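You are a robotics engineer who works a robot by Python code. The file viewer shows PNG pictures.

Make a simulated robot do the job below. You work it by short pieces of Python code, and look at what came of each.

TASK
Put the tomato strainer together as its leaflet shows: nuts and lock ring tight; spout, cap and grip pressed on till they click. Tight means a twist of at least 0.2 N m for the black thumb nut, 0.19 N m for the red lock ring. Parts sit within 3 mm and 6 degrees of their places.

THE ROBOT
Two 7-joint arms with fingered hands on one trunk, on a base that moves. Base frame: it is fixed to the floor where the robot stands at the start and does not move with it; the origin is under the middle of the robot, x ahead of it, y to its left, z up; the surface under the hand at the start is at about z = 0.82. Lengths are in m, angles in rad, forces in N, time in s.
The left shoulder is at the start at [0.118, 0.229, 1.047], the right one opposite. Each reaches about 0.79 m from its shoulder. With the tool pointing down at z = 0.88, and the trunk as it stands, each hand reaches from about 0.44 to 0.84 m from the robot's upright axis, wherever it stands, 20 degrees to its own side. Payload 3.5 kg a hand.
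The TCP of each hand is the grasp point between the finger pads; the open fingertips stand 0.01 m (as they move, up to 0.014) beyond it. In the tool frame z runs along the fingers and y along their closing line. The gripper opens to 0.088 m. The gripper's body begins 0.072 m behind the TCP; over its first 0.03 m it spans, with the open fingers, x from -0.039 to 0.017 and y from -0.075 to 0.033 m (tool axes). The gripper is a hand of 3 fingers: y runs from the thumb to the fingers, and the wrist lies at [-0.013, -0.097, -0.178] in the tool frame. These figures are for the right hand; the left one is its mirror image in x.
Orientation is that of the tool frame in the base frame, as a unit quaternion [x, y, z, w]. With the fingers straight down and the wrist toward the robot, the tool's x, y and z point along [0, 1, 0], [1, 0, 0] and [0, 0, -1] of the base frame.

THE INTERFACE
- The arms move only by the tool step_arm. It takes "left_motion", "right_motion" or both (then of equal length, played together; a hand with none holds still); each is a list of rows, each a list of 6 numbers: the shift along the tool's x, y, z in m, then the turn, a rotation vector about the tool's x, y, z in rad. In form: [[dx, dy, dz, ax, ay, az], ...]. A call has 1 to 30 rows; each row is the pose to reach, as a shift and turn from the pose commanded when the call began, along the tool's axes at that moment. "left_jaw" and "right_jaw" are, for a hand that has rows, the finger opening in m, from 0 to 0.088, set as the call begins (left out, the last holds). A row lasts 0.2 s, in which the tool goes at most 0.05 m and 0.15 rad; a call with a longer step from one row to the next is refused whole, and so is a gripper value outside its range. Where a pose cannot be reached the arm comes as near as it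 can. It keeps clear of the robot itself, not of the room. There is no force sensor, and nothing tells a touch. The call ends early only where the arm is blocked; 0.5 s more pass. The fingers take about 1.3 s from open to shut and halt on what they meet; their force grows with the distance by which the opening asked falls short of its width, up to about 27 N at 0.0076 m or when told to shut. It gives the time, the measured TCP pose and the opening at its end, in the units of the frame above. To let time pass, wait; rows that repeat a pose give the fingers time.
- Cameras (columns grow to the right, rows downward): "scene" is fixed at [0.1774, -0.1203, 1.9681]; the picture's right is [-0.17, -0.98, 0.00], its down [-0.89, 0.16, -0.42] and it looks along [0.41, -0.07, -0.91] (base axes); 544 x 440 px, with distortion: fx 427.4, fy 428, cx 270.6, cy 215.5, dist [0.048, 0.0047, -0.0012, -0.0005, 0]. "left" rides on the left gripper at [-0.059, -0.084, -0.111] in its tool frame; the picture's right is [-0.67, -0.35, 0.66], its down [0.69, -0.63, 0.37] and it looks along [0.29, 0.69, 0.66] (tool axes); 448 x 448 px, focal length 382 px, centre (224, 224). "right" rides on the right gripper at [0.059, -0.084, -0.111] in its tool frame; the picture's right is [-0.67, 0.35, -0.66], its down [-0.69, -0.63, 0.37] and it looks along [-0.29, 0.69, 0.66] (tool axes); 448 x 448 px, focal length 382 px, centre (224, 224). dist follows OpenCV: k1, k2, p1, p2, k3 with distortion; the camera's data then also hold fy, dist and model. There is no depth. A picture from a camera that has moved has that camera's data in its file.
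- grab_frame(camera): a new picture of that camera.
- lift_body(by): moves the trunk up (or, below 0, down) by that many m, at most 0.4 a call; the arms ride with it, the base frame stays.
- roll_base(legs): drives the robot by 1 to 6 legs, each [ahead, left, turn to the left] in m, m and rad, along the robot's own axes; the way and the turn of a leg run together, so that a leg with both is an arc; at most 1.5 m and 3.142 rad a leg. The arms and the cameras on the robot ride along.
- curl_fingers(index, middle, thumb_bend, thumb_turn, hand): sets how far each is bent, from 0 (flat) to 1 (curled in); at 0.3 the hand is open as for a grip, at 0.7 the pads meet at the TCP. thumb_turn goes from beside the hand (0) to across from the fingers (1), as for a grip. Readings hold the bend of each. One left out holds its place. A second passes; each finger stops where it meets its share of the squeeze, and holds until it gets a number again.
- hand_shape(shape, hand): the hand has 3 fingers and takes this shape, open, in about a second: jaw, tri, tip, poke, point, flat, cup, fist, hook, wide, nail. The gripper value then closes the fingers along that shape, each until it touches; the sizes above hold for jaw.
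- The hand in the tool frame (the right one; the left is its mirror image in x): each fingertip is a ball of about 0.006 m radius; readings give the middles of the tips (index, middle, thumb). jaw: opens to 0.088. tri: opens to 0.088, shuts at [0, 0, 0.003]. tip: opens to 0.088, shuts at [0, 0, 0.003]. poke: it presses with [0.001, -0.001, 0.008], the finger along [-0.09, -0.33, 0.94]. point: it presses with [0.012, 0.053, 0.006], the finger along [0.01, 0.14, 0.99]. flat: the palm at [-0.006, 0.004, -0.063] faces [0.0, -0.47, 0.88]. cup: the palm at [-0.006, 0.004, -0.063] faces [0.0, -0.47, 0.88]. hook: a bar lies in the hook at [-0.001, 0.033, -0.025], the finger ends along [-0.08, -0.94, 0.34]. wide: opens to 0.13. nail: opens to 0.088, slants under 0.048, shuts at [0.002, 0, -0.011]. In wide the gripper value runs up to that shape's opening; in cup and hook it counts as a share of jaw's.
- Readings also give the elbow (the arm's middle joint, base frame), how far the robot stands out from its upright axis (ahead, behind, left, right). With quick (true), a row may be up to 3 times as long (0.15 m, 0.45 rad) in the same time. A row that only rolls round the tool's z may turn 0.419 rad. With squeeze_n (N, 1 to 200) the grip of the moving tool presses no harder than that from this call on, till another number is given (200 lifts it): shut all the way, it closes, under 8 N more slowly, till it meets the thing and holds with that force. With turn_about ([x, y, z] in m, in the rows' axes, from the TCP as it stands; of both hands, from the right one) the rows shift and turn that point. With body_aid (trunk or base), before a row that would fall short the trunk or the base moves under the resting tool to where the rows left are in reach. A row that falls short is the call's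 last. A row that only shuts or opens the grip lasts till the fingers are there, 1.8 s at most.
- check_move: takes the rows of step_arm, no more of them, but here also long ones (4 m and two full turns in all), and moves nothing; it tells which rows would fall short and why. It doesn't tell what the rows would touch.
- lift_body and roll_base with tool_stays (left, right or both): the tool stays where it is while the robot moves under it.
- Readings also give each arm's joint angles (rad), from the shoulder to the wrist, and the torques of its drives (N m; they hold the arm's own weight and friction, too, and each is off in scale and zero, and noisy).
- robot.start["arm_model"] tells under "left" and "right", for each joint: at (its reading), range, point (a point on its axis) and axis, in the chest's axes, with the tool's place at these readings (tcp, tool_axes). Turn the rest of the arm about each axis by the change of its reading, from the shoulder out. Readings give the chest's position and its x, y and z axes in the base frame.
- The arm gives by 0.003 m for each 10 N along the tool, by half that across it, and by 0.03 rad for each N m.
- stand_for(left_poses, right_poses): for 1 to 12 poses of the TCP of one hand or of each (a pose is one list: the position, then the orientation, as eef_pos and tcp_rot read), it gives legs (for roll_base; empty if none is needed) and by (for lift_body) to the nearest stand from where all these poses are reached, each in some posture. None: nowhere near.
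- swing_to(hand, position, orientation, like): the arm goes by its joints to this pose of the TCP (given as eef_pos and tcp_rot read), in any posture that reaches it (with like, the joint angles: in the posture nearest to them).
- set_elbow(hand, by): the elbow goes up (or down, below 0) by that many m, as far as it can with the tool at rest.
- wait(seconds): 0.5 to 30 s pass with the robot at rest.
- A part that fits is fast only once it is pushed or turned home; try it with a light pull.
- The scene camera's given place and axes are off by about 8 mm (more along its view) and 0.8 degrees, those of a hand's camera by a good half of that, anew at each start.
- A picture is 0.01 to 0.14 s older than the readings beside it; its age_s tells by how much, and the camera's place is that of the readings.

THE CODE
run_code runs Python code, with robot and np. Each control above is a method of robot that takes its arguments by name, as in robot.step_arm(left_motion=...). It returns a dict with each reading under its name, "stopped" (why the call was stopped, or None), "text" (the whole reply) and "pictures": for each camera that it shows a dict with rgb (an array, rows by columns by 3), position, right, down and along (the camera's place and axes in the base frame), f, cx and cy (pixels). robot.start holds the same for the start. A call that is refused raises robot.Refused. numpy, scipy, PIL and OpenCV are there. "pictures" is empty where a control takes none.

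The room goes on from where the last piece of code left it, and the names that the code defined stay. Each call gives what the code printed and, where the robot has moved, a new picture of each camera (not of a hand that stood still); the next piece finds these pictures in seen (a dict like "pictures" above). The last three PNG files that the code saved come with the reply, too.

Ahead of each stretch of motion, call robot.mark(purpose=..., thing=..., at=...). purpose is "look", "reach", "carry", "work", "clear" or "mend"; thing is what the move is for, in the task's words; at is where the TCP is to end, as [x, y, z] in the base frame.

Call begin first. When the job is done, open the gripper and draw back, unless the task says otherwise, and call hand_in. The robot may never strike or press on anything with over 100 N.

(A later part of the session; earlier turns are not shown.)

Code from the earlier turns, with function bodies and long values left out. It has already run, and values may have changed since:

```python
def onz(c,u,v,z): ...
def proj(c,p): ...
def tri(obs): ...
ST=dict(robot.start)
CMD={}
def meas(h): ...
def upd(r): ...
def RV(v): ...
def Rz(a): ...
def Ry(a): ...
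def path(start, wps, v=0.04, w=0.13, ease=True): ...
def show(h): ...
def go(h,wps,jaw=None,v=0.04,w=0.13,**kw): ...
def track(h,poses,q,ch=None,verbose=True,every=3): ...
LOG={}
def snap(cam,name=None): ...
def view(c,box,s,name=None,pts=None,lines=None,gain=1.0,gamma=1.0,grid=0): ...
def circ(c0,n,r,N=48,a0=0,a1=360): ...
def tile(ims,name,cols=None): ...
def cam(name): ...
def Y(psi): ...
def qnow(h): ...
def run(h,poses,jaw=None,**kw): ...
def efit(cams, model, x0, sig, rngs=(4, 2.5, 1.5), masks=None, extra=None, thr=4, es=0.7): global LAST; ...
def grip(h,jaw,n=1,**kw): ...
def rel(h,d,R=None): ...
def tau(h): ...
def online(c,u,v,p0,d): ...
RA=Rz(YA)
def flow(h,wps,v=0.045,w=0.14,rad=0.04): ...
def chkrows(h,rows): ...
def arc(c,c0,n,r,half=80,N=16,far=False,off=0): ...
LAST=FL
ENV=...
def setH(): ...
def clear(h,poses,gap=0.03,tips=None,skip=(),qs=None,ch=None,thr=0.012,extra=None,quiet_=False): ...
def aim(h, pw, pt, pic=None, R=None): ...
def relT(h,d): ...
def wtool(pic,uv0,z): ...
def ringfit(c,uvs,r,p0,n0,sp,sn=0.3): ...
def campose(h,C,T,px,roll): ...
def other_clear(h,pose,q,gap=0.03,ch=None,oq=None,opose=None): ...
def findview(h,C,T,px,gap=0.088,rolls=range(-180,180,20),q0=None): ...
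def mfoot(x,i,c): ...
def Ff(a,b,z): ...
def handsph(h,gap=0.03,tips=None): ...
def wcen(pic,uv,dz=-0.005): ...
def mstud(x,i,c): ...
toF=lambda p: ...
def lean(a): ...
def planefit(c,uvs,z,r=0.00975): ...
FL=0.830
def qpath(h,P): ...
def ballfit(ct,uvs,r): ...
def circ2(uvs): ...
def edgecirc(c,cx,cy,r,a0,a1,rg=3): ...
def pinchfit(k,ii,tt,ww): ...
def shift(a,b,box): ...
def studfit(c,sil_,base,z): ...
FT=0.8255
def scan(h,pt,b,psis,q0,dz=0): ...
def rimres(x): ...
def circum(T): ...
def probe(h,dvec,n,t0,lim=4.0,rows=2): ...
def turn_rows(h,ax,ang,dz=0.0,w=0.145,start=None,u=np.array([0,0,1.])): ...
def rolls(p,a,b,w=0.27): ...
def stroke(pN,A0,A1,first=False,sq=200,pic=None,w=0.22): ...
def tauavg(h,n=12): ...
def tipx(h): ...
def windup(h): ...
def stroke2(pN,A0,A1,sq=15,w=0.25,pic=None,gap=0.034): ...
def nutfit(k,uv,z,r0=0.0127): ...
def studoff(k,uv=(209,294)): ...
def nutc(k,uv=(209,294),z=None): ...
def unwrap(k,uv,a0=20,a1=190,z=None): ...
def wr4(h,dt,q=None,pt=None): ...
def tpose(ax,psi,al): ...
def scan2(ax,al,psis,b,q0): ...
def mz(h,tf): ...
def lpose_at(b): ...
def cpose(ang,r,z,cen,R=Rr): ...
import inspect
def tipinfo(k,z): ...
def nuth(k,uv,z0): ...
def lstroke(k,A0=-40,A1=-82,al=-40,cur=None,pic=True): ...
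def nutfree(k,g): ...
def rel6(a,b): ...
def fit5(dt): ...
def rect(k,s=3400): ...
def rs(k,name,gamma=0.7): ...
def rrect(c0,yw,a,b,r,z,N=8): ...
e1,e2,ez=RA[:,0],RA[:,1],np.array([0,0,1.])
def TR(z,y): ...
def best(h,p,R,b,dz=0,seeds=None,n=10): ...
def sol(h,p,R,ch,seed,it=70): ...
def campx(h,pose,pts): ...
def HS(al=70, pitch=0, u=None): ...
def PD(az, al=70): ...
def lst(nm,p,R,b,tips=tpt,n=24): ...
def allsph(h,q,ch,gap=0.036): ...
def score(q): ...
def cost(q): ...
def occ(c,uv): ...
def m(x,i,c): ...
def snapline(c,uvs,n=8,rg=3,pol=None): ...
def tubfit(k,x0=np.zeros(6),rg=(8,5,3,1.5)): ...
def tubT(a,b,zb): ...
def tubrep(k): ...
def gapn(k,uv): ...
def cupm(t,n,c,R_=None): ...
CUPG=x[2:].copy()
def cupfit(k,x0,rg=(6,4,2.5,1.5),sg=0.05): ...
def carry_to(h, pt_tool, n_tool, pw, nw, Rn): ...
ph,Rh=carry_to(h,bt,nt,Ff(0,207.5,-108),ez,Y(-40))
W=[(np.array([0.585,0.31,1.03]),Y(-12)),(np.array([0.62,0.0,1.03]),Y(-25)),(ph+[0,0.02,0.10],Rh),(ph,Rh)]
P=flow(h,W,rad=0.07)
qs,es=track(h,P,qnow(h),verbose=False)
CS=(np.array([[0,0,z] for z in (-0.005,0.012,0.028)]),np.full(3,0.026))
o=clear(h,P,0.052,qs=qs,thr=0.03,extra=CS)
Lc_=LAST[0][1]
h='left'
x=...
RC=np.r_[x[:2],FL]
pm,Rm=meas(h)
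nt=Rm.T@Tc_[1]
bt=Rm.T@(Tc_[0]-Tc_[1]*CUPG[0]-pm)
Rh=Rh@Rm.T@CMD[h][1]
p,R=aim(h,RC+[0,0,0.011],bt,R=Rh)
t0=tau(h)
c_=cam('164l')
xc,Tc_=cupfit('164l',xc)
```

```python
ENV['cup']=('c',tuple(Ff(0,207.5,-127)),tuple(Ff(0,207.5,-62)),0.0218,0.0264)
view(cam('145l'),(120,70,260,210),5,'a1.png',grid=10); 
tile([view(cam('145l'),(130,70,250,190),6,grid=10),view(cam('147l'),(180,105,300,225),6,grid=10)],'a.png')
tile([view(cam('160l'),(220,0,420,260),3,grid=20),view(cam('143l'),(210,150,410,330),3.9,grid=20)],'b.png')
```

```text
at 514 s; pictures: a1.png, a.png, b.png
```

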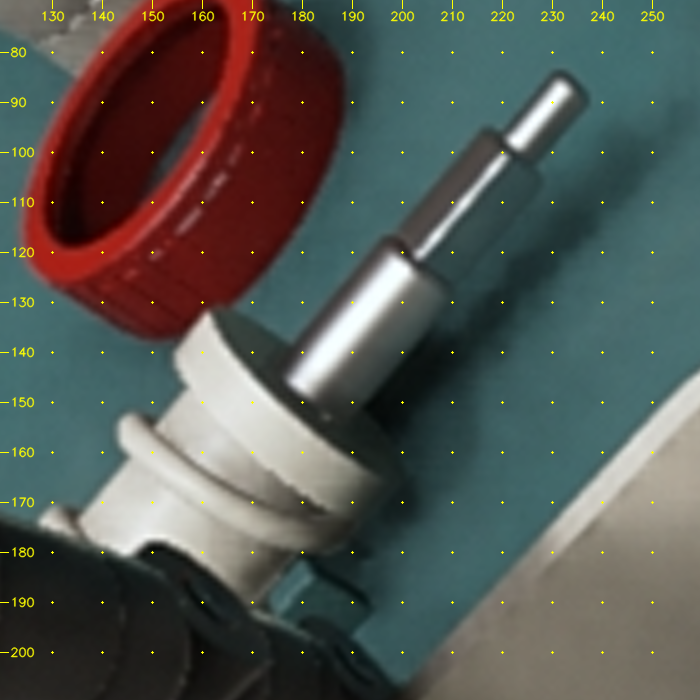

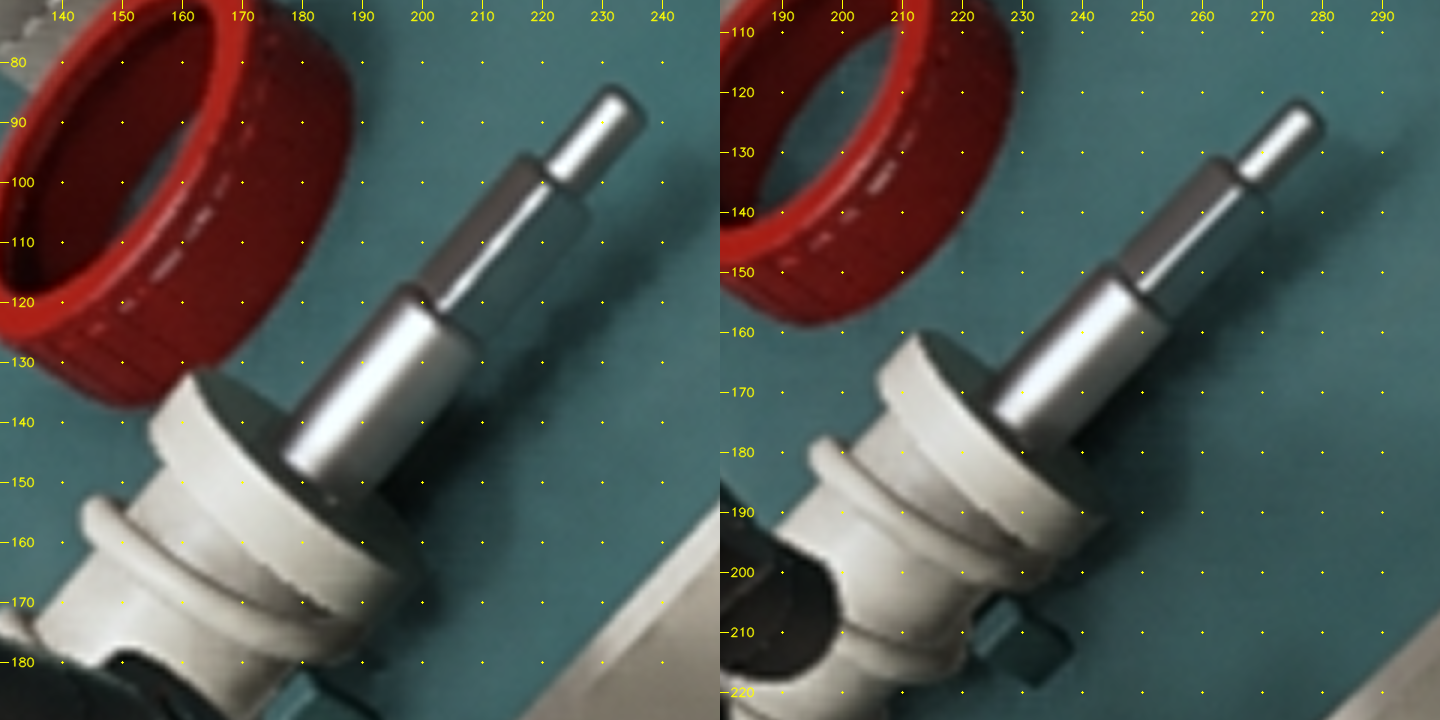

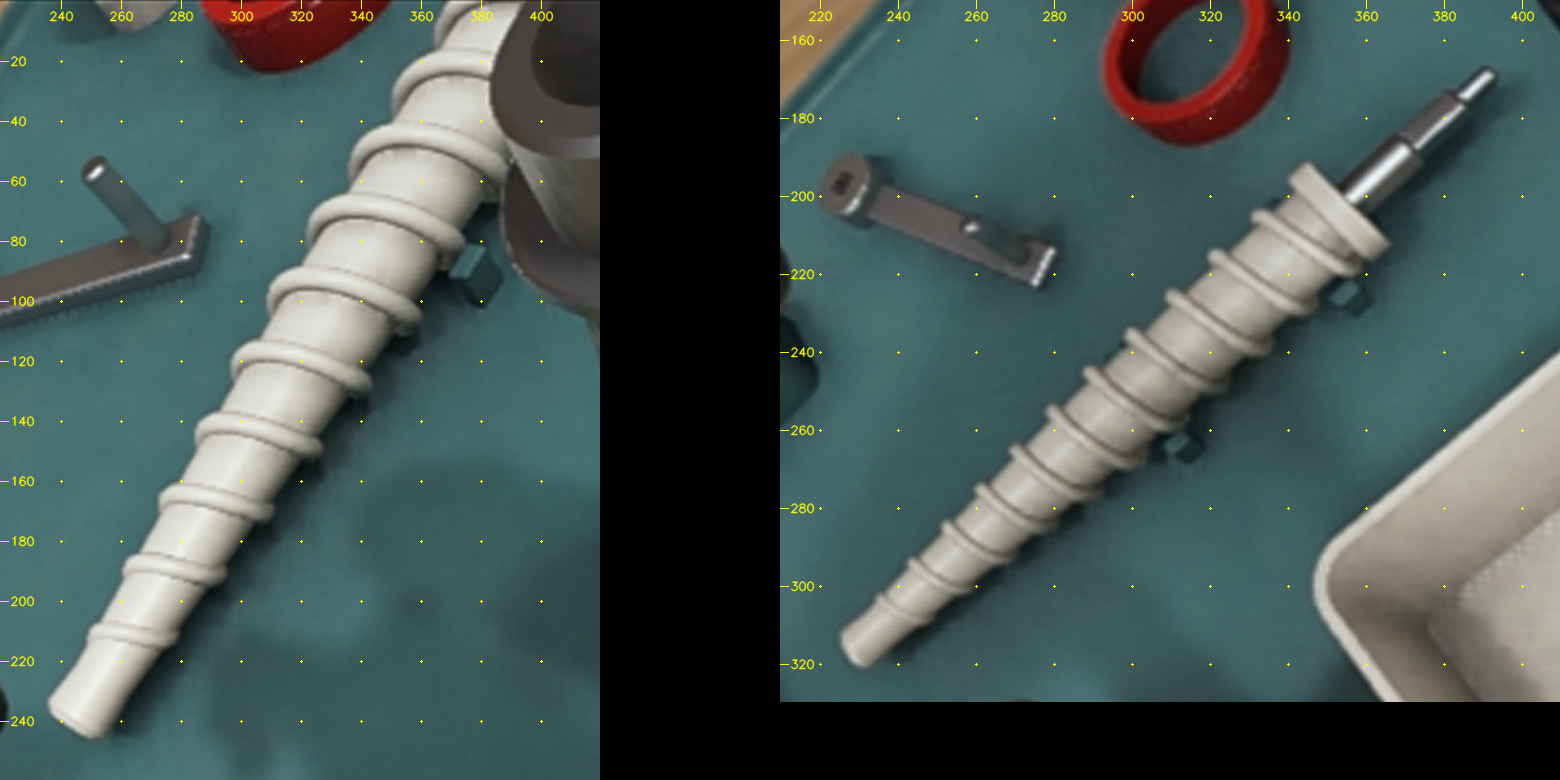

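```python
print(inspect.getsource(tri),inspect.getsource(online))
def sil(c,a,b,ra,rb=None,N=8):
    rb=ra if rb is None else rb; out=[]; d=(b-a)/np.linalg.norm(b-a); v=np.array(c['position'])-(a+b)/2; v-=d*(v@d); D=np.linalg.norm(v); v/=D; w=np.cross(d,v)
    for sg in (1,-1):
        s=(ra+rb)/2/D; n=sg*w*np.sqrt(1-s*s)+v*s; out.append(np.linspace(a+n*ra,b+n*rb,N))
    return out
def tri2(obs):
    A=np.zeros((3,3)); b=np.zeros(3)
    for k,uv in obs:
        c=cam(k); o=np.array(c['position']); d=onz(c,*uv,0.0)-o; d/=np.linalg.norm(d); M=(np.eye(3)-np.outer(d,d)); A+=M; b+=M@o
    p=np.linalg.solve(A,b); return p,[np.round(proj(cam(k),p)-uv,1).tolist() for k,uv in obs]
tip=tri2([('145l',(234.3,86.7)),('147l',(278,123.3)),('143l',(391.7,168.5))]); tail=tri2([('160l',(245,239.5)),('143l',(229,316.5))]); print(tip,tail)
def augm(x,c,k):
    d=np.array([np.cos(x[3])*np.cos(x[4]),np.sin(x[3])*np.cos(x[4]),np.sin(x[4])]); o=x[:3]; P=lambda s:o+d*s  # s>0 toward the tail, 0 = disc face
    L=[]
    if k!='160l' and k!='162l':
        L+=sil(c,P(-x[5]+0.002),P(-x[5]+0.010),x[8],N=5)+sil(c,P(-x[6]+0.002),P(-0.003),x[9],N=8)+[arc(c,P(0),d,x[10],80,20),arc(c,P(x[12]),d,x[10],60,14),arc(c,P(-x[5]),d,x[8]*0.8,40,4)]
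    if k in('160l','162l','143l'): L+=sil(c,P(x[7]-0.016),P(x[7]-0.002),x[11]+0.0005,x[11],N=6)+[arc(c,P(x[7]),d,x[11]*0.9,50,6)]
    return L
KS=['145l','147l','144l','143l','160l']; d0=(tail[0]-tip[0])/np.linalg.norm(tail[0]-tip[0])
x0=np.r_[tip[0]+d0*0.052,np.arctan2(d0[1],d0[0]),0,0.052,0.022,np.linalg.norm(tail[0]-tip[0])-0.052,0.0027,0.005,0.0163,0.0062,0.006]
xa=efit([cam(k) for k in KS],lambda x,i,c:augm(x,c,KS[i]),x0,[.003,.003,.003,.02,.01,.003,.001,.004,.001,.001,.001,.001,.001],rngs=(4,3,2,1.5),thr=4)
ims=[]
for (c_,L_,E),k in zip(LAST,KS):
    u=np.vstack(L_); m_=(u.min(0)+u.max(0))/2; w=max((u.max(0)-u.min(0)).max()/2+10,40); ims.append(view(c_,(m_[0]-w,m_[1]-w,m_[0]+w,m_[1]+w),230/w,lines=L_))
tile(ims,'a.png',3)
```

```text
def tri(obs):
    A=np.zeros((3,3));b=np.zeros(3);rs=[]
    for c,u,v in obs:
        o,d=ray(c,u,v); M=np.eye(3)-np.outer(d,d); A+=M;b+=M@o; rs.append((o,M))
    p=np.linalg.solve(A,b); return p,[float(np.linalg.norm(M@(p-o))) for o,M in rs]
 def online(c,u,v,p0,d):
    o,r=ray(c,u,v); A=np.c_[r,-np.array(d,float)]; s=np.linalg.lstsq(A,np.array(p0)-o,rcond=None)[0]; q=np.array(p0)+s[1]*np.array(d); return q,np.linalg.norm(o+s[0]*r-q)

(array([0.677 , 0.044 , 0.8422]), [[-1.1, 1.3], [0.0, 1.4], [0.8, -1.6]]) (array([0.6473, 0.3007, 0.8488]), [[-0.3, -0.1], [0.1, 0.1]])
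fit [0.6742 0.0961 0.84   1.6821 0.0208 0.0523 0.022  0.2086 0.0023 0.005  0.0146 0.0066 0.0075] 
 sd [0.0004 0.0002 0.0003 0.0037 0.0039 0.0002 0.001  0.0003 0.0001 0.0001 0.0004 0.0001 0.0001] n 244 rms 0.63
at 514 s; pictures: a.png
```

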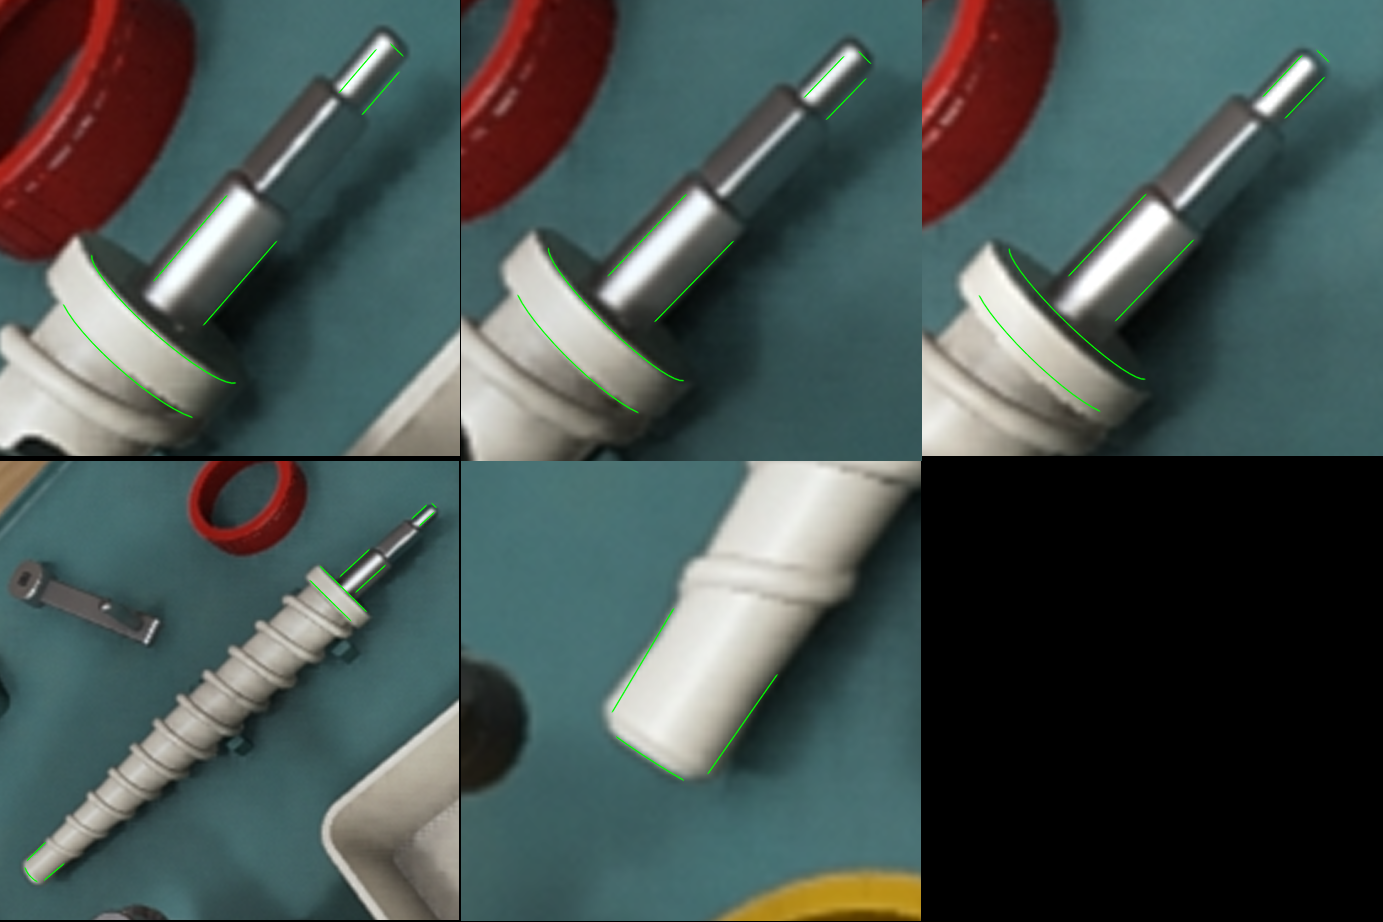

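```python
ZA=0.8425
tp_=np.mean([onz(cam(k),*uv,ZA) for k,uv in [('145l',(234.3,86.7)),('147l',(278,123.3)),('143l',(391.7,168.5))]],0); tl_=np.mean([onz(cam(k),*uv,ZA) for k,uv in [('160l',(245,239.5)),('143l',(229,316.5))]],0)
print([onz(cam(k),*uv,ZA).round(4) for k,uv in [('145l',(234.3,86.7)),('147l',(278,123.3)),('143l',(391.7,168.5)),('160l',(245,239.5)),('143l',(229,316.5))]])
dA=(tl_-tp_)/np.linalg.norm(tl_-tp_); oA=tp_+dA*0.052; print(oA,dA,np.linalg.norm(tl_-tp_),np.degrees(np.arctan2(dA[1],dA[0])))
nA=np.cross(dA,ez)
for k,uv in [('147l',(226,208)),('143l',(353.5,225)),('143l',(311,262.5)),('160l',(375,87))]:
    q=onz(cam(k),*uv,FT+0.013)-oA; print(k,round(q@dA*1000,1),round(q@nA*1000,1))
ENV['auger']=('c',tuple(oA),tuple(oA+dA*0.208),0.018,0.008)
h='left'; psA=np.degrees(np.arctan2(dA[1],dA[0]))-90; gA=oA+dA*0.047+[0,0,0.003]
W=[(CMD[h][0]+[0,0,0.07],CMD[h][1]),(np.array([0.63,-0.1,1.0]),Y(-20)),(gA+[0,0,0.085],Y(psA)),(gA+[0,0,0.04],Y(psA))]
P=flow(h,W,rad=0.06); P2=P+[(gA,Y(psA))]; qs,es=track(h,P2,qnow(h),verbose=False); print(len(P),es.max(),qs[-1].round(2)); clear(h,P2,0.07,qs=qs,skip=('auger',),thr=0.04); chkrows(h,P2)
```

```text
[array([0.6765, 0.0429, 0.8425]), array([0.6778, 0.0434, 0.8425]), array([0.6758, 0.0457, 0.8425]), array([0.6531, 0.3018, 0.8425]), array([0.6515, 0.305 , 0.8425])]
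[0.6719 0.0958 0.8425] [-0.0936  0.9956  0.    ] 0.26053433146158794 95.37269577522075
147l 15.7 -18.3
143l 19.5 -19.2
143l 83.1 -18.9
160l 81.8 -18.9
17 6.861819271238172e-06 [ 1.37  2.09 -1.48  1.76  1.72 -0.66  0.74]
clear: [(7.7, 'cup', 0, 'indextip'), (10.8, 'tray', 17, 'indextip'), (14.3, 'table', 17, 'indextip'), (26.4, 'ring', 17, 'indextip'), (31.3, 'tub', 0, 'indextip'), (31.9, 'crankpin', 17, 'middle'), (38.1, 'crank', 17, 'middletip'), (39.2, 'screen', 17, 'wrist')]
left 18 rows: every row is in reach
at 514 s; pictures: scene
```

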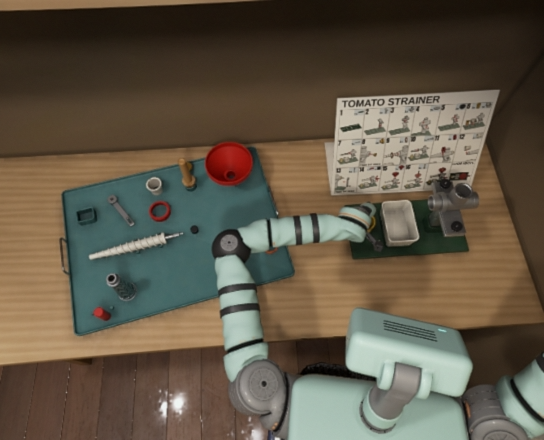

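```python
h='left'; robot.mark(purpose="clear",thing="yellow cup",at=[float(a) for a in CMD[h][0]+[0,0,0.06]])
upd(robot.hand_shape(shape='jaw',hand='left')); snap('left','165l'); xc,Tc_=cupfit('165l',xc); print(toF(Tc_[0]-Tc_[1]*CUPG[0]).round(1),(RA.T@Tc_[1]).round(3))
gA=oA+dA*0.049+[0,0,0.003]
W=[(CMD[h][0]+[0,0,0.07],CMD[h][1]),(np.array([0.63,-0.1,1.0]),Y(-20)),(gA+[0,0,0.085],Y(psA)),(gA+[0,0,0.035],Y(psA))]
P=flow(h,W,rad=0.06); r=run(h,P[:3],squeeze_n=200) if False else None
robot.mark(purpose="reach",thing="auger",at=[float(a) for a in P[-1][0]])
r=run(h,P,0.072,squeeze_n=200); show(h); snap('left','166l'); snap('scene','166s'); c_=cam('166l')
xa=np.r_[oA,np.radians(95.37),0,0.052,0.022,0.2085,0.0027,0.0053,0.0165,0.0066,0.007]
view(c_,(100,60,448,448),2.6,'a.png',lines=[proj(c_,l) for l in augm(xa,c_,'x')],grid=20);
```

```text
fit [-0.0021  0.0024 -0.0185  0.0139  0.0746] 
 sd [0.0001 0.0002 0.0003 0.0028 0.003 ] n 87 rms 0.45
[   1.4  207.3 -125.9] [-0.017 -0.01   1.   ]
left t 520.8 pos [0.6679 0.1451 0.8788] err [ 0.6358  0.512  -1.7   ] rot err [-0.0771 -0.0847  0.0568] gap 0.0703 
   q [1.424, 2.122, -1.438, 1.742, 1.836, -0.777, 0.682] tau [3.91, 6.36, 5.98, -2.03, -0.08, 0.26, 0.02]
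at 521 s; pictures: scene, left, a.png
```

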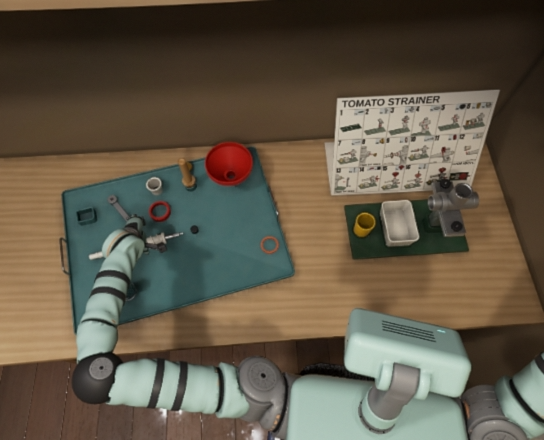

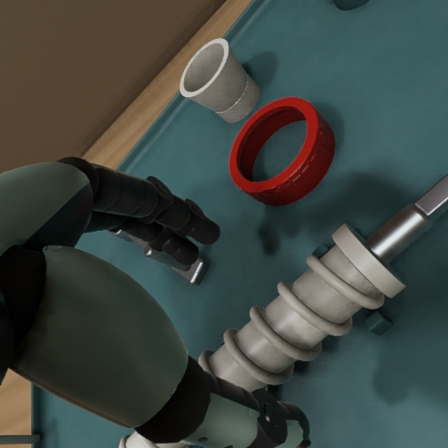

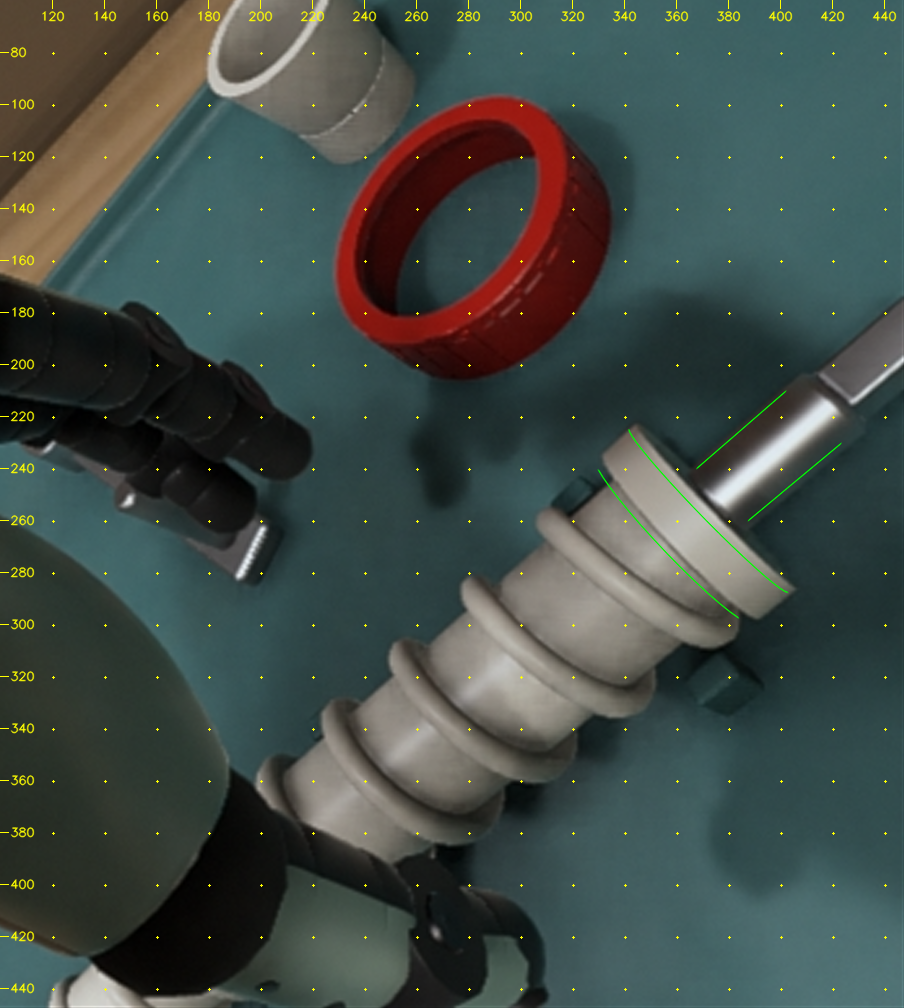

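```python
def augl(o,d,c,G,smax=0.075,shaft=True):
    Rd,th,rs,rc=G; P=lambda s:o+d*s
    L=[arc(c,P(0),d,Rd,78,24),arc(c,P(th),d,Rd,70,20)]+sil(c,P(0.0008),P(th-0.0008),Rd,N=3)
    if shaft: L+=sil(c,P(-0.020),P(-0.005),rs,N=8)
    return L+sil(c,P(0.009),P(smax),rc,N=30)
def dvec(a,b): return np.array([np.cos(a)*np.cos(b),np.sin(a)*np.cos(b),np.sin(b)])
x=efit([c_],lambda x,i,c:augl(np.r_[x[:2],FT+x[3]],dvec(x[2],0),c,x[3:]),np.r_[oA[:2]-dA[:2]*0.0012,np.radians(95.37),0.0165,0.006,0.0053,0.0125],[.002,.002,.01,.001,.001,.001,.001],rngs=(4,3,2,1.5),thr=4)
AG=x[3:].copy(); oA=np.r_[x[:2],FT+x[3]]; dA=dvec(x[2],0)
view(c_,(190,170,448,400),4,'a.png',lines=LAST[0][1],pts=LAST[0][2]);
```

```text
fit [0.6719 0.0944 1.6655 0.0167 0.0072 0.006  0.0126] 
 sd [0.0001 0.0001 0.0013 0.0001 0.0001 0.0001 0.    ] n 121 rms 0.34
at 521 s; pictures: a.png
```

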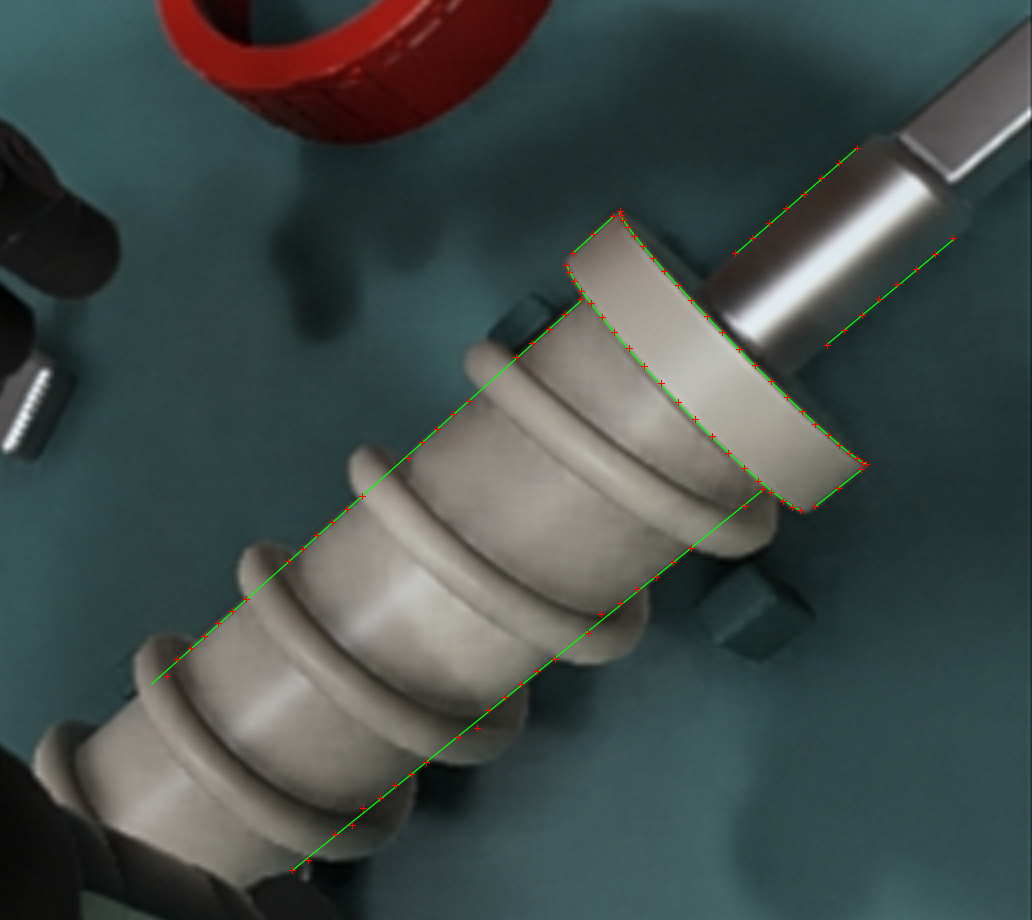

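```python
h='left'; psA=np.degrees(x[2])-90
p,R=aim(h,oA+dA*0.051+[0,0,-0.001],[0.001,0,0.003],R=Y(psA))
robot.mark(purpose="reach",thing="auger",at=[float(a) for a in p])
r=go(h,[(p,R)],0.052,v=0.018); snap('left','167la')
r=grip(h,0.0,squeeze_n=20); r=grip(h,None,1); snap('left','167lb')
def augfit(k,x0,rg=(6,4,2.5,1.5),smax=0.035,shaft=True,sg=(.003,.003,.003,.05,.05)):
    c_=cam(k); p,R=LOG[k]['tool']
    def pose(x): return p+R@x[:3],R@RV([0,x[3],x[4]])@np.array([1.,0,0])
    x=efit([c_],lambda x,i,c:augl(*pose(x),c,AG,smax,shaft),x0,sg,rngs=rg,thr=4); return x,pose(x)
xg,Tg=augfit('167la',[-0.05,0,0.002,0,0]); a=view(cam('167la'),(150,100,448,400),2.3,lines=LAST[0][1])
xg,Tg=augfit('167lb',xg); b=view(cam('167lb'),(150,100,448,400),2.3,lines=LAST[0][1]); tile([a,b],'a.png')
```

```text
left t 521.7 pos [0.6666 0.1429 0.8449] err [ 0.0711 -0.7288 -0.957 ] rot err [-0.1542 -0.1695  0.006 ] gap 0.052 
   q [1.368, 2.089, -1.485, 1.759, 1.726, -0.656, 0.735] tau [4.21, 7.06, 5.44, -2.36, -0.06, 0.27, -0.03]
left t 523.4 pos [0.6671 0.1431 0.8451] err [ 0.5711 -0.5288 -0.757 ] rot err [-0.0771 -0.0848  0.0908] gap 0.025 
   q [1.368, 2.089, -1.485, 1.758, 1.726, -0.656, 0.735] tau [4.35, 7.22, 5.29, -1.66, 0.07, 0.0, 0.0]
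tips [[-0.0061, 0.0189, 0.0037], [0.0088, 0.0203, 0.0019], [-0.0003, -0.0202, 0.0016]] bend [0.57, 0.57, 0.58, 1.0]
left t 523.6 pos [0.6676 0.1432 0.8442] err [ 1.0711 -0.4288 -1.657 ] rot err [-0.1543 -0.1696  0.0908] gap 0.0244 
   q [1.368, 2.089, -1.485, 1.758, 1.724, -0.658, 0.737] tau [3.99, 7.2, 5.12, -1.55, -0.06, 0.05, -0.03]
tips [[-0.0061, 0.0189, 0.0037], [0.0088, 0.0203, 0.0019], [-0.0002, -0.0209, 0.0034]] bend [0.57, 0.57, 0.58, 1.0]
fit [-0.0486  0.0006  0.0015  0.0087  0.0021] 
 sd [0.0002 0.0002 0.0003 0.0078 0.0057] n 111 rms 0.33
fit [-0.0489 -0.0001  0.0015  0.0049  0.0054] 
 sd [0.0002 0.0002 0.0003 0.008  0.0058] n 111 rms 0.32
at 524 s; pictures: scene, left, a.png
```

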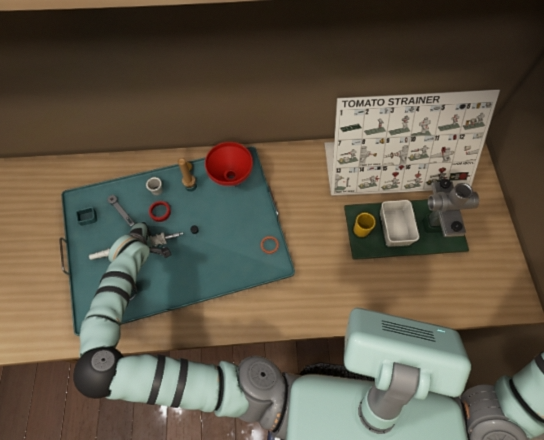

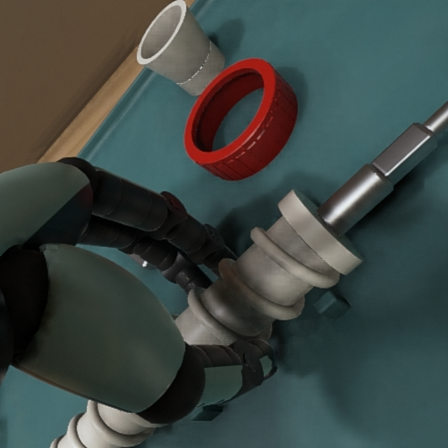

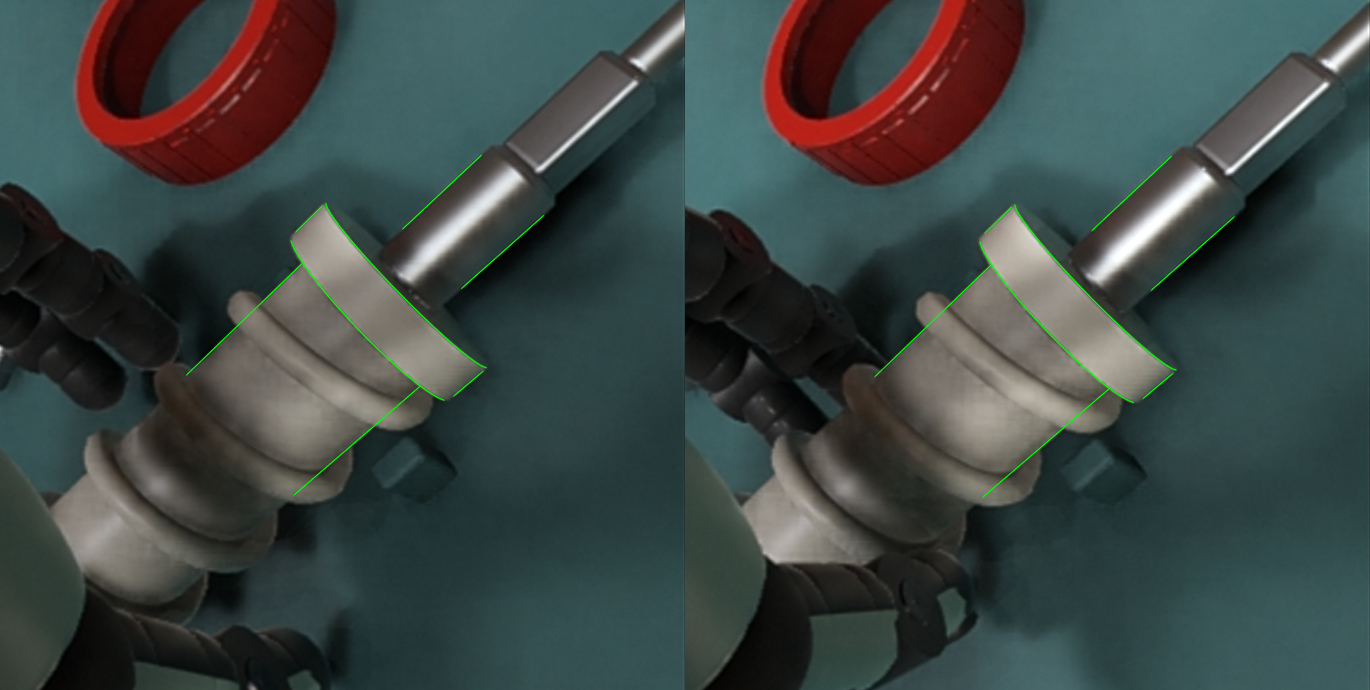

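```python
h='left'; ENV.pop('auger',None); ENV.pop('shaft',None); XG0=xg.copy()
robot.mark(purpose="carry",thing="auger",at=[float(a) for a in Ff(0,171,33)])
r=run(h,[rel(h,[0,0,0.008]),rel(h,[0,0,0.028])]); snap('left','168l'); xg,Tg=augfit('168l',xg); print(ST['left_fingertips'])
tile([view(cam(k),(40,60,448,448),1.6) for k in ['167lb','168l']],'a.png')
def axis_to(h,pt_tool,n_tool,pw,nw,Rn):
    p,R=carry_to(h,pt_tool,n_tool,pw,nw,Rn); return p,R
nt=RV([0,xg[3]-XG0[3],xg[4]-XG0[4]])@np.array([1.,0,0]); ph,Rh=axis_to(h,xg[:3],nt,Ff(0,122,33),e2,Y(-6.25))
W=[(CMD[h][0]+[0,-0.02,0.11],Y(3)),(np.array([0.64,-0.2,0.995]),Y(-3)),(ph+0.05*e2,Rh),(ph,Rh)]
P=flow(h,W,v=0.042,rad=0.06); qs,es=track(h,P,qnow(h),verbose=False); print(len(P),es.max(),qs[-1].round(2))
AS=(np.array([xg[:3]+nt*s for s in np.arange(-0.05,0.21,0.015)]),np.array([0.005 if s<0 else 0.017-max(0,s-0.09)*0.08 for s in np.arange(-0.05,0.21,0.015)]))
o=clear(h,P,0.03,qs=qs,thr=0.04,extra=AS); chkrows(h,P)
```

```text
fit [-0.0502 -0.0018 -0.0009 -0.0293  0.0189] 
 sd [0.0003 0.0003 0.0004 0.0142 0.0101] n 80 rms 0.56
[[-0.0061, 0.0189, 0.0037], [0.0088, 0.0203, 0.0019], [-0.0002, -0.0209, 0.0034]]
19 1.2456535164786693e-05 [ 2.26  0.53 -1.44  1.4   1.96 -1.92  2.14]
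clear: [(6.0, 'barrel', 18, 'held'), (27.0, 'collar', 18, 'held')]
left 19 rows: every row is in reach
at 524 s; pictures: scene, left, a.png
```

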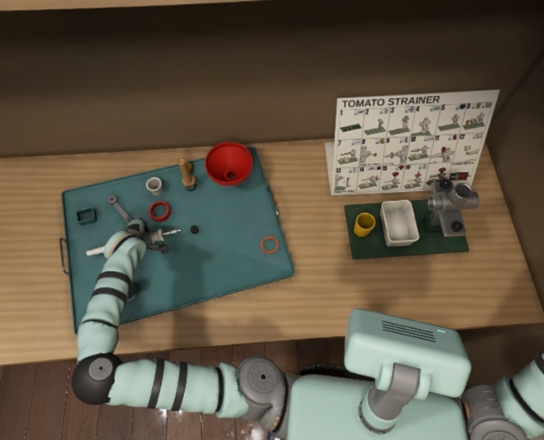

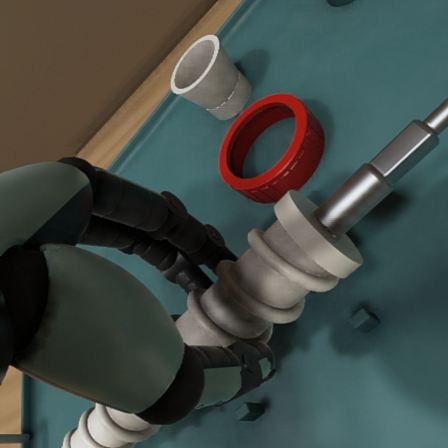

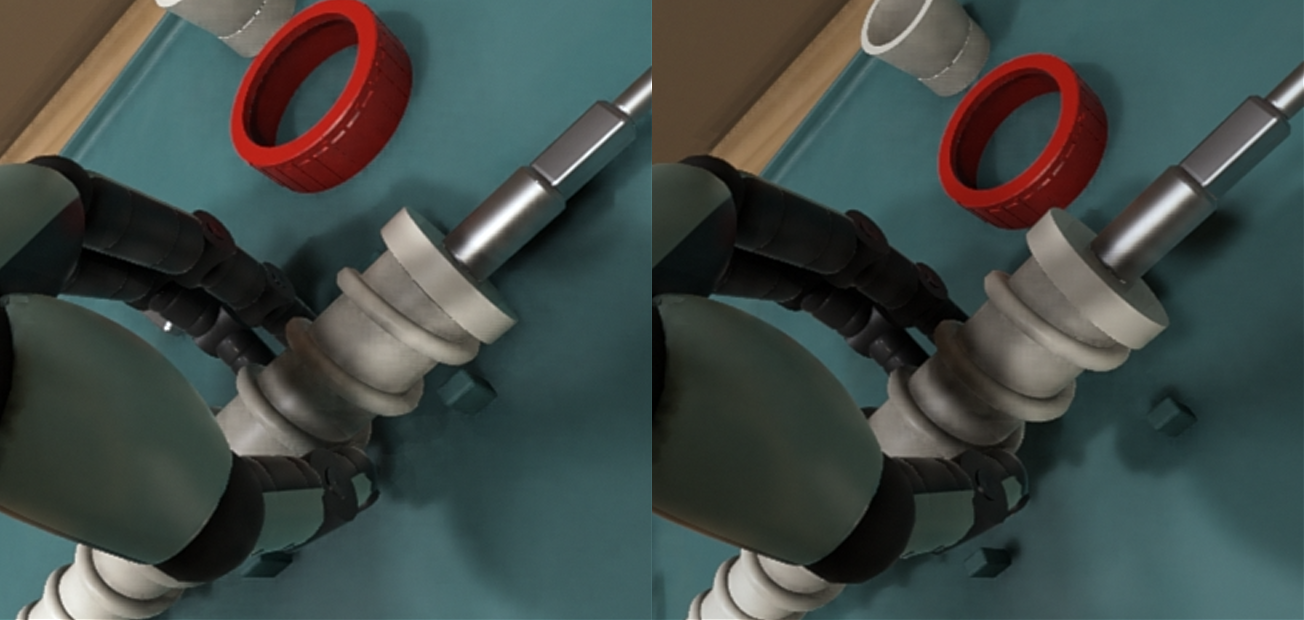

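```python
def augl(o,d,c,G,smax=0.035,shaft=True,tail=True):
    Rd,th,rs,rc=G; P=lambda s:o+d*s
    L=[arc(c,P(0),d,Rd,78,24),arc(c,P(th),d,Rd,70,20)]+sil(c,P(0.0008),P(th-0.0008),Rd,N=3)
    if shaft: L+=sil(c,P(-0.020),P(-0.005),rs,N=8)+sil(c,P(-0.050),P(-0.044),0.0029,N=4)
    L+=sil(c,P(0.009),P(smax),rc,N=16)
    if tail: L+=[sil(c,P(a),P(b),TRr[0]+TRr[1]*(a-0.12),TRr[0]+TRr[1]*(b-0.12),N=12)[i] for i,a,b in [(0,0.100,0.135),(1,0.100,0.135)]]
    return L
c_=cam('167lb'); p,R=LOG['167lb']['tool']; o_=p+R@XG0[:3]; d_=R@RV([0,XG0[3],XG0[4]])@np.array([1.,0,0])
def m(x,i,c):
    global TRr; TRr=x; return augl(o_,d_,c,AG)[-2:]
TRr=efit([c_],m,[0.0115,-0.055],[.002,.02],rngs=(4,3,2),thr=4); a=view(c_,(30,100,448,448),1.7,lines=LAST[0][1])
xg,Tg=augfit('168l',[-0.049,0,-0.002,-0.07,0.005],sg=(.003,.002,.004,.08,.02)); b=view(cam('168l'),(30,100,448,448),1.7,lines=LAST[0][1]); tile([a,b],'a.png')
```

```text
fit [ 0.0114 -0.0707] 
 sd [0.0001 0.0121] n 11 rms 0.75
fit [-0.0484 -0.0021 -0.0013 -0.059   0.0388] 
 sd [0.0001 0.0003 0.0004 0.0059 0.0039] n 102 rms 0.48
at 524 s; pictures: a.png
```

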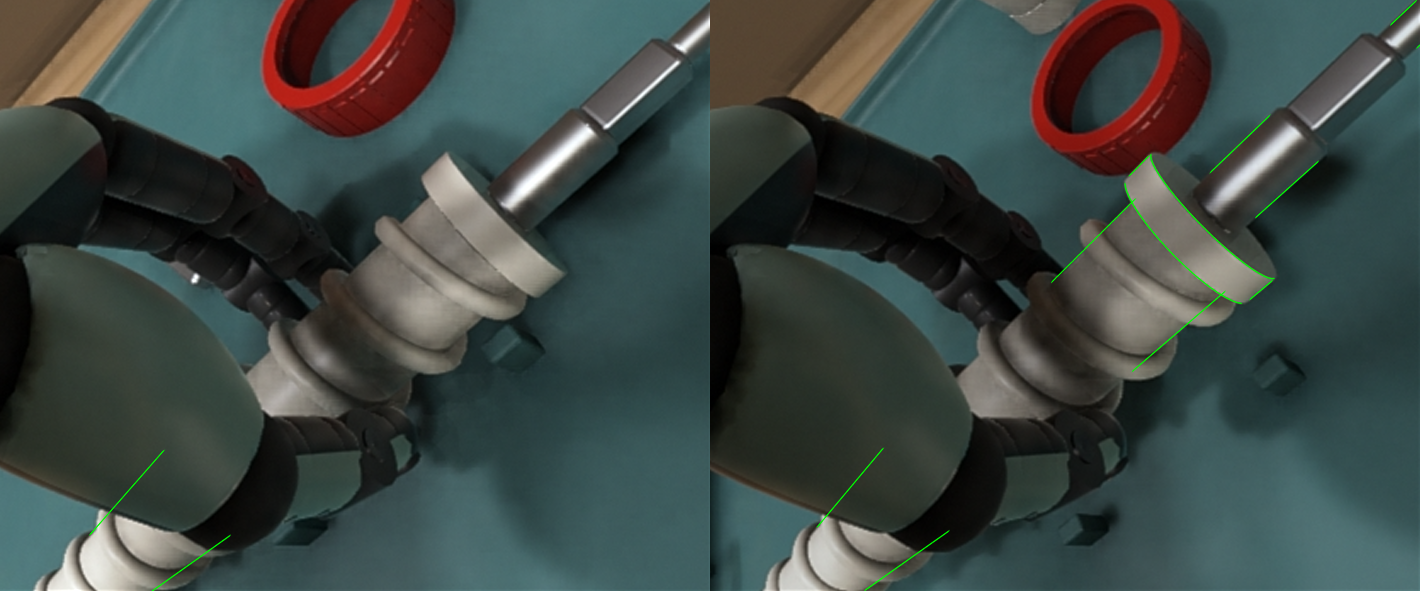

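```python
h='left'
def augl(o,d,c,G,smax=0.035,shaft=True,tail=True):
    Rd,th,rs,rc=G; P=lambda s:o+d*s
    L=[arc(c,P(0),d,Rd,78,24),arc(c,P(th),d,Rd,70,20)]+sil(c,P(0.0008),P(th-0.0008),Rd,N=3)
    if shaft: L+=sil(c,P(-0.020),P(-0.005),rs,N=8)+sil(c,P(-0.050),P(-0.044),0.0029,N=4)
    L+=sil(c,P(0.009),P(smax),rc,N=16)
    if tail: L+=[sil(c,P(a),P(b),TRr[0]+TRr[1]*(a-0.12),TRr[0]+TRr[1]*(b-0.12),N=14)[i] for i,a,b in TSEG]
    return L
c_=cam('167lb'); p,R=LOG['167lb']['tool']; o_=p+R@XG0[:3]; d_=R@RV([0,XG0[3],XG0[4]])@np.array([1.,0,0])
s_=sil(c_,o_+d_*0.12,o_+d_*0.13,0.011); i0=0 if proj(c_,s_[0][0])[0]<proj(c_,s_[1][0])[0] else 1
TSEG=[(i0,0.126,0.170),(1-i0,0.108,0.128)]
TRr=efit([c_],m,[0.0112,-0.055],[.002,.02],rngs=(4,3,2),thr=4)
xg,Tg=augfit('168l',xg,sg=(.003,.002,.004,.08,.04))
nt=RV([0,xg[3],xg[4]])@np.array([1.,0,0]); ph,Rh=axis_to(h,xg[:3],nt,Ff(0,128,33),e2,Y(-6.25))
W=[(CMD[h][0]+[0,-0.02,0.11],Y(3)),(np.array([0.64,-0.2,0.995]),Y(-3)),(ph+0.05*e2,Rh),(ph,Rh)]
P=flow(h,W,v=0.042,rad=0.06)
r=run(h,P,squeeze_n=200); show(h); snap('left','169l'); snap('right','169r'); snap('scene','169s'); print(ST['left_fingertips'])
xg,Tg=augfit('169l',xg,rg=(9,6,4,2.5,1.5),sg=(.003,.002,.004,.08,.04)); c_=cam('169l'); print(toF(Tg[0]).round(1),np.degrees(RA.T@Tg[1]).round(1))
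view(c_,(0,0,448,448),2.2,'a.png',lines=LAST[0][1]+[(proj(c_,circ(Ff(0,58,33),e2,0.02)),1)]);
```

```text
fit [ 0.0112 -0.0679] 
 sd [0.0001 0.005 ] n 23 rms 0.63
fit [-0.0484 -0.0021 -0.0014 -0.0607  0.0412] 
 sd [0.0001 0.0003 0.0004 0.0042 0.0032] n 114 rms 0.47
left t 529.5 pos [ 0.5931 -0.4931  0.9905] err [ 1.2478 -0.0044 -1.0003] rot err [-0.2321  0.0381 -0.0837] gap 0.0216 
   q [2.19, 0.524, -1.335, 1.398, 1.958, -2.066, 2.211] tau [15.06, 5.1, 5.68, -2.15, -0.46, -0.27, -0.03]
[[-0.0051, 0.0176, 0.0042], [0.0086, 0.0191, 0.0026], [-0.0002, -0.0209, 0.0034]]
fit [-0.0491 -0.0056 -0.0072 -0.0548  0.0256] 
 sd [0.0003 0.0006 0.0009 0.0081 0.0057] n 40 rms 0.75
[ -2.2 127.   37.9] [-0.8 57.3  0.1]
at 529 s; pictures: scene, left, a.png
```

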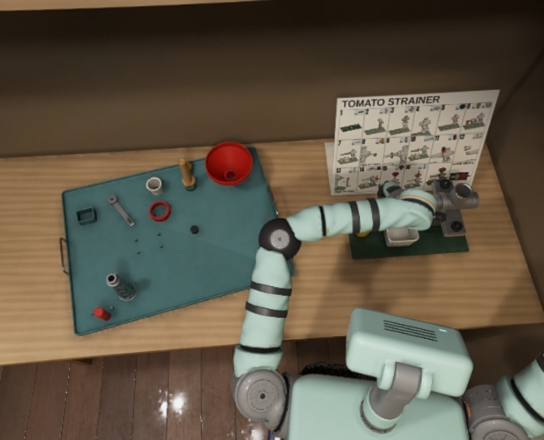

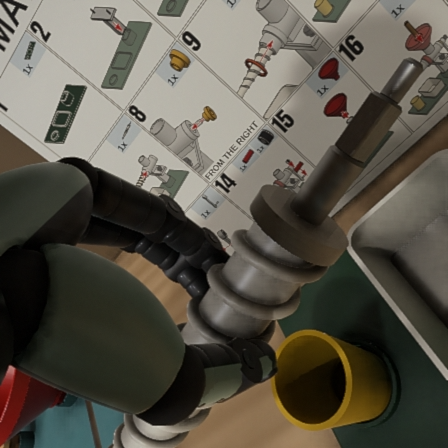

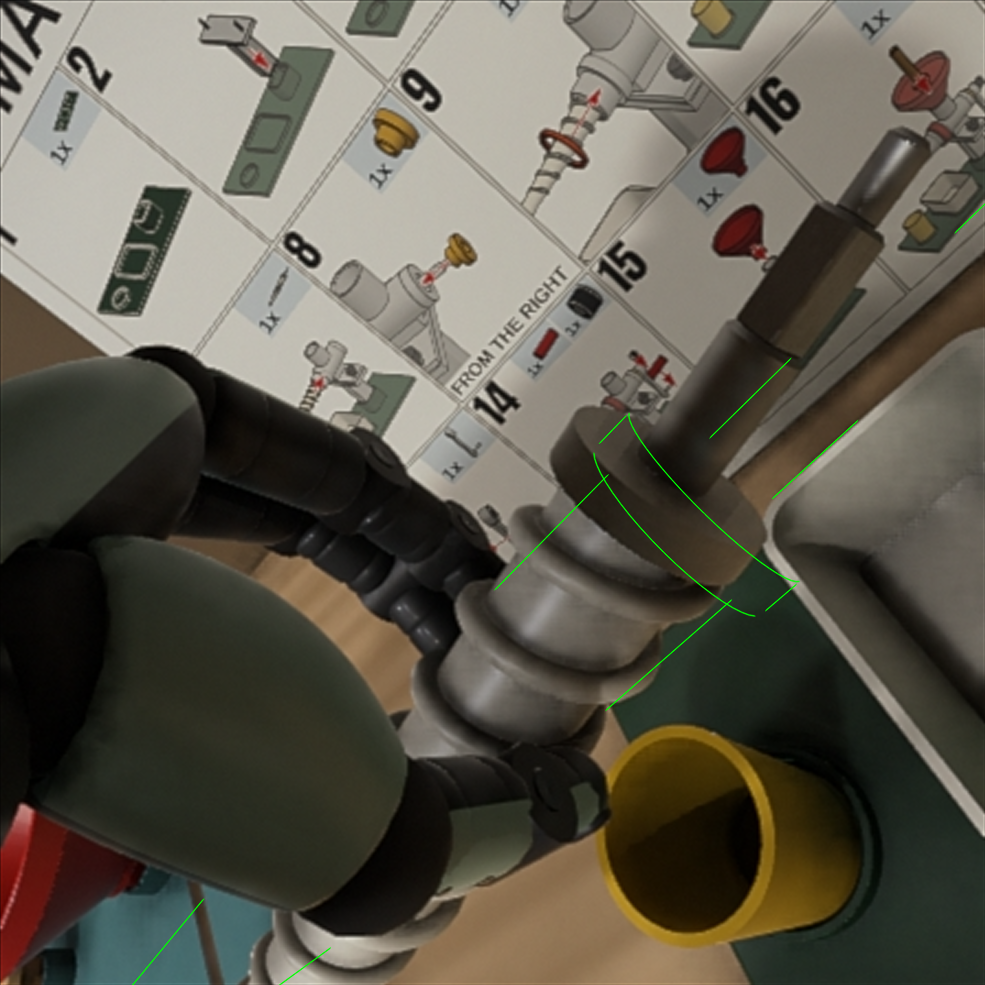

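```python
h='left'
def augfit(k,x0,rg=(6,4,2.5,1.5),smax=0.035,shaft=True,tail=True,sg=(.003,.002,.004,.08,.04),face=True):
    c_=cam(k); p,R=LOG[k]['tool']
    def pose(x): return p+R@x[:3],R@Ry(np.degrees(x[3]))@Rz(np.degrees(x[4]))@np.array([1.,0,0])
    def m(x,i,c):
        o,d=pose(x); L=augl(o,d,c,AG,smax,shaft,tail)
        if face: L.append(arc(c,o,d,AG[0],25,8,off=105)); L.append(arc(c,o,d,AG[0],25,8,off=-105))
        return L
    x=efit([c_],m,x0,sg,rngs=rg,thr=2.5); return x,pose(x)
def augx(th,yw=0.04,piv=np.array([0.001,-0.0003,0.0018]),D=0.0498):
    d=Ry(np.degrees(th))@Rz(np.degrees(yw))@np.array([1.,0,0]); return np.r_[piv-d*D,th,yw]
c_=cam('169l'); p,R=LOG['169l']['tool']
for th in (-0.25,-0.3,-0.35,-0.4):
  for yw in (0,0.04,0.08):
    x=augx(th,yw); d=Ry(np.degrees(th))@Rz(np.degrees(yw))@np.array([1.,0,0]); print(th,yw,proj(c_,p+R@(x[:3]-d*0.052)).round(0),proj(c_,p+R@x[:3]).round(0),end=' | ')
view(c_,(200,30,448,300),3.5,'a.png',gamma=0.6,grid=20);
```

```text
-0.25 0 [423.  58.] [306. 213.] | -0.25 0.04 [435.  64.] [309. 217.] | -0.25 0.08 [446.  71.] [312. 221.] | -0.3 0 [413.  50.] [301. 212.] | -0.3 0.04 [424.  56.] [304. 216.] | -0.3 0.08 [436.  63.] [307. 220.] | -0.35 0 [401.  43.] [295. 211.] | -0.35 0.04 [412.  48.] [298. 215.] | -0.35 0.08 [424.  55.] [301. 219.] | -0.4 0 [388.  36.] [289. 210.] | -0.4 0.04 [399.  41.] [292. 214.] | -0.4 0.08 [410.  48.] [295. 218.] |
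at 529 s; pictures: a.png
```

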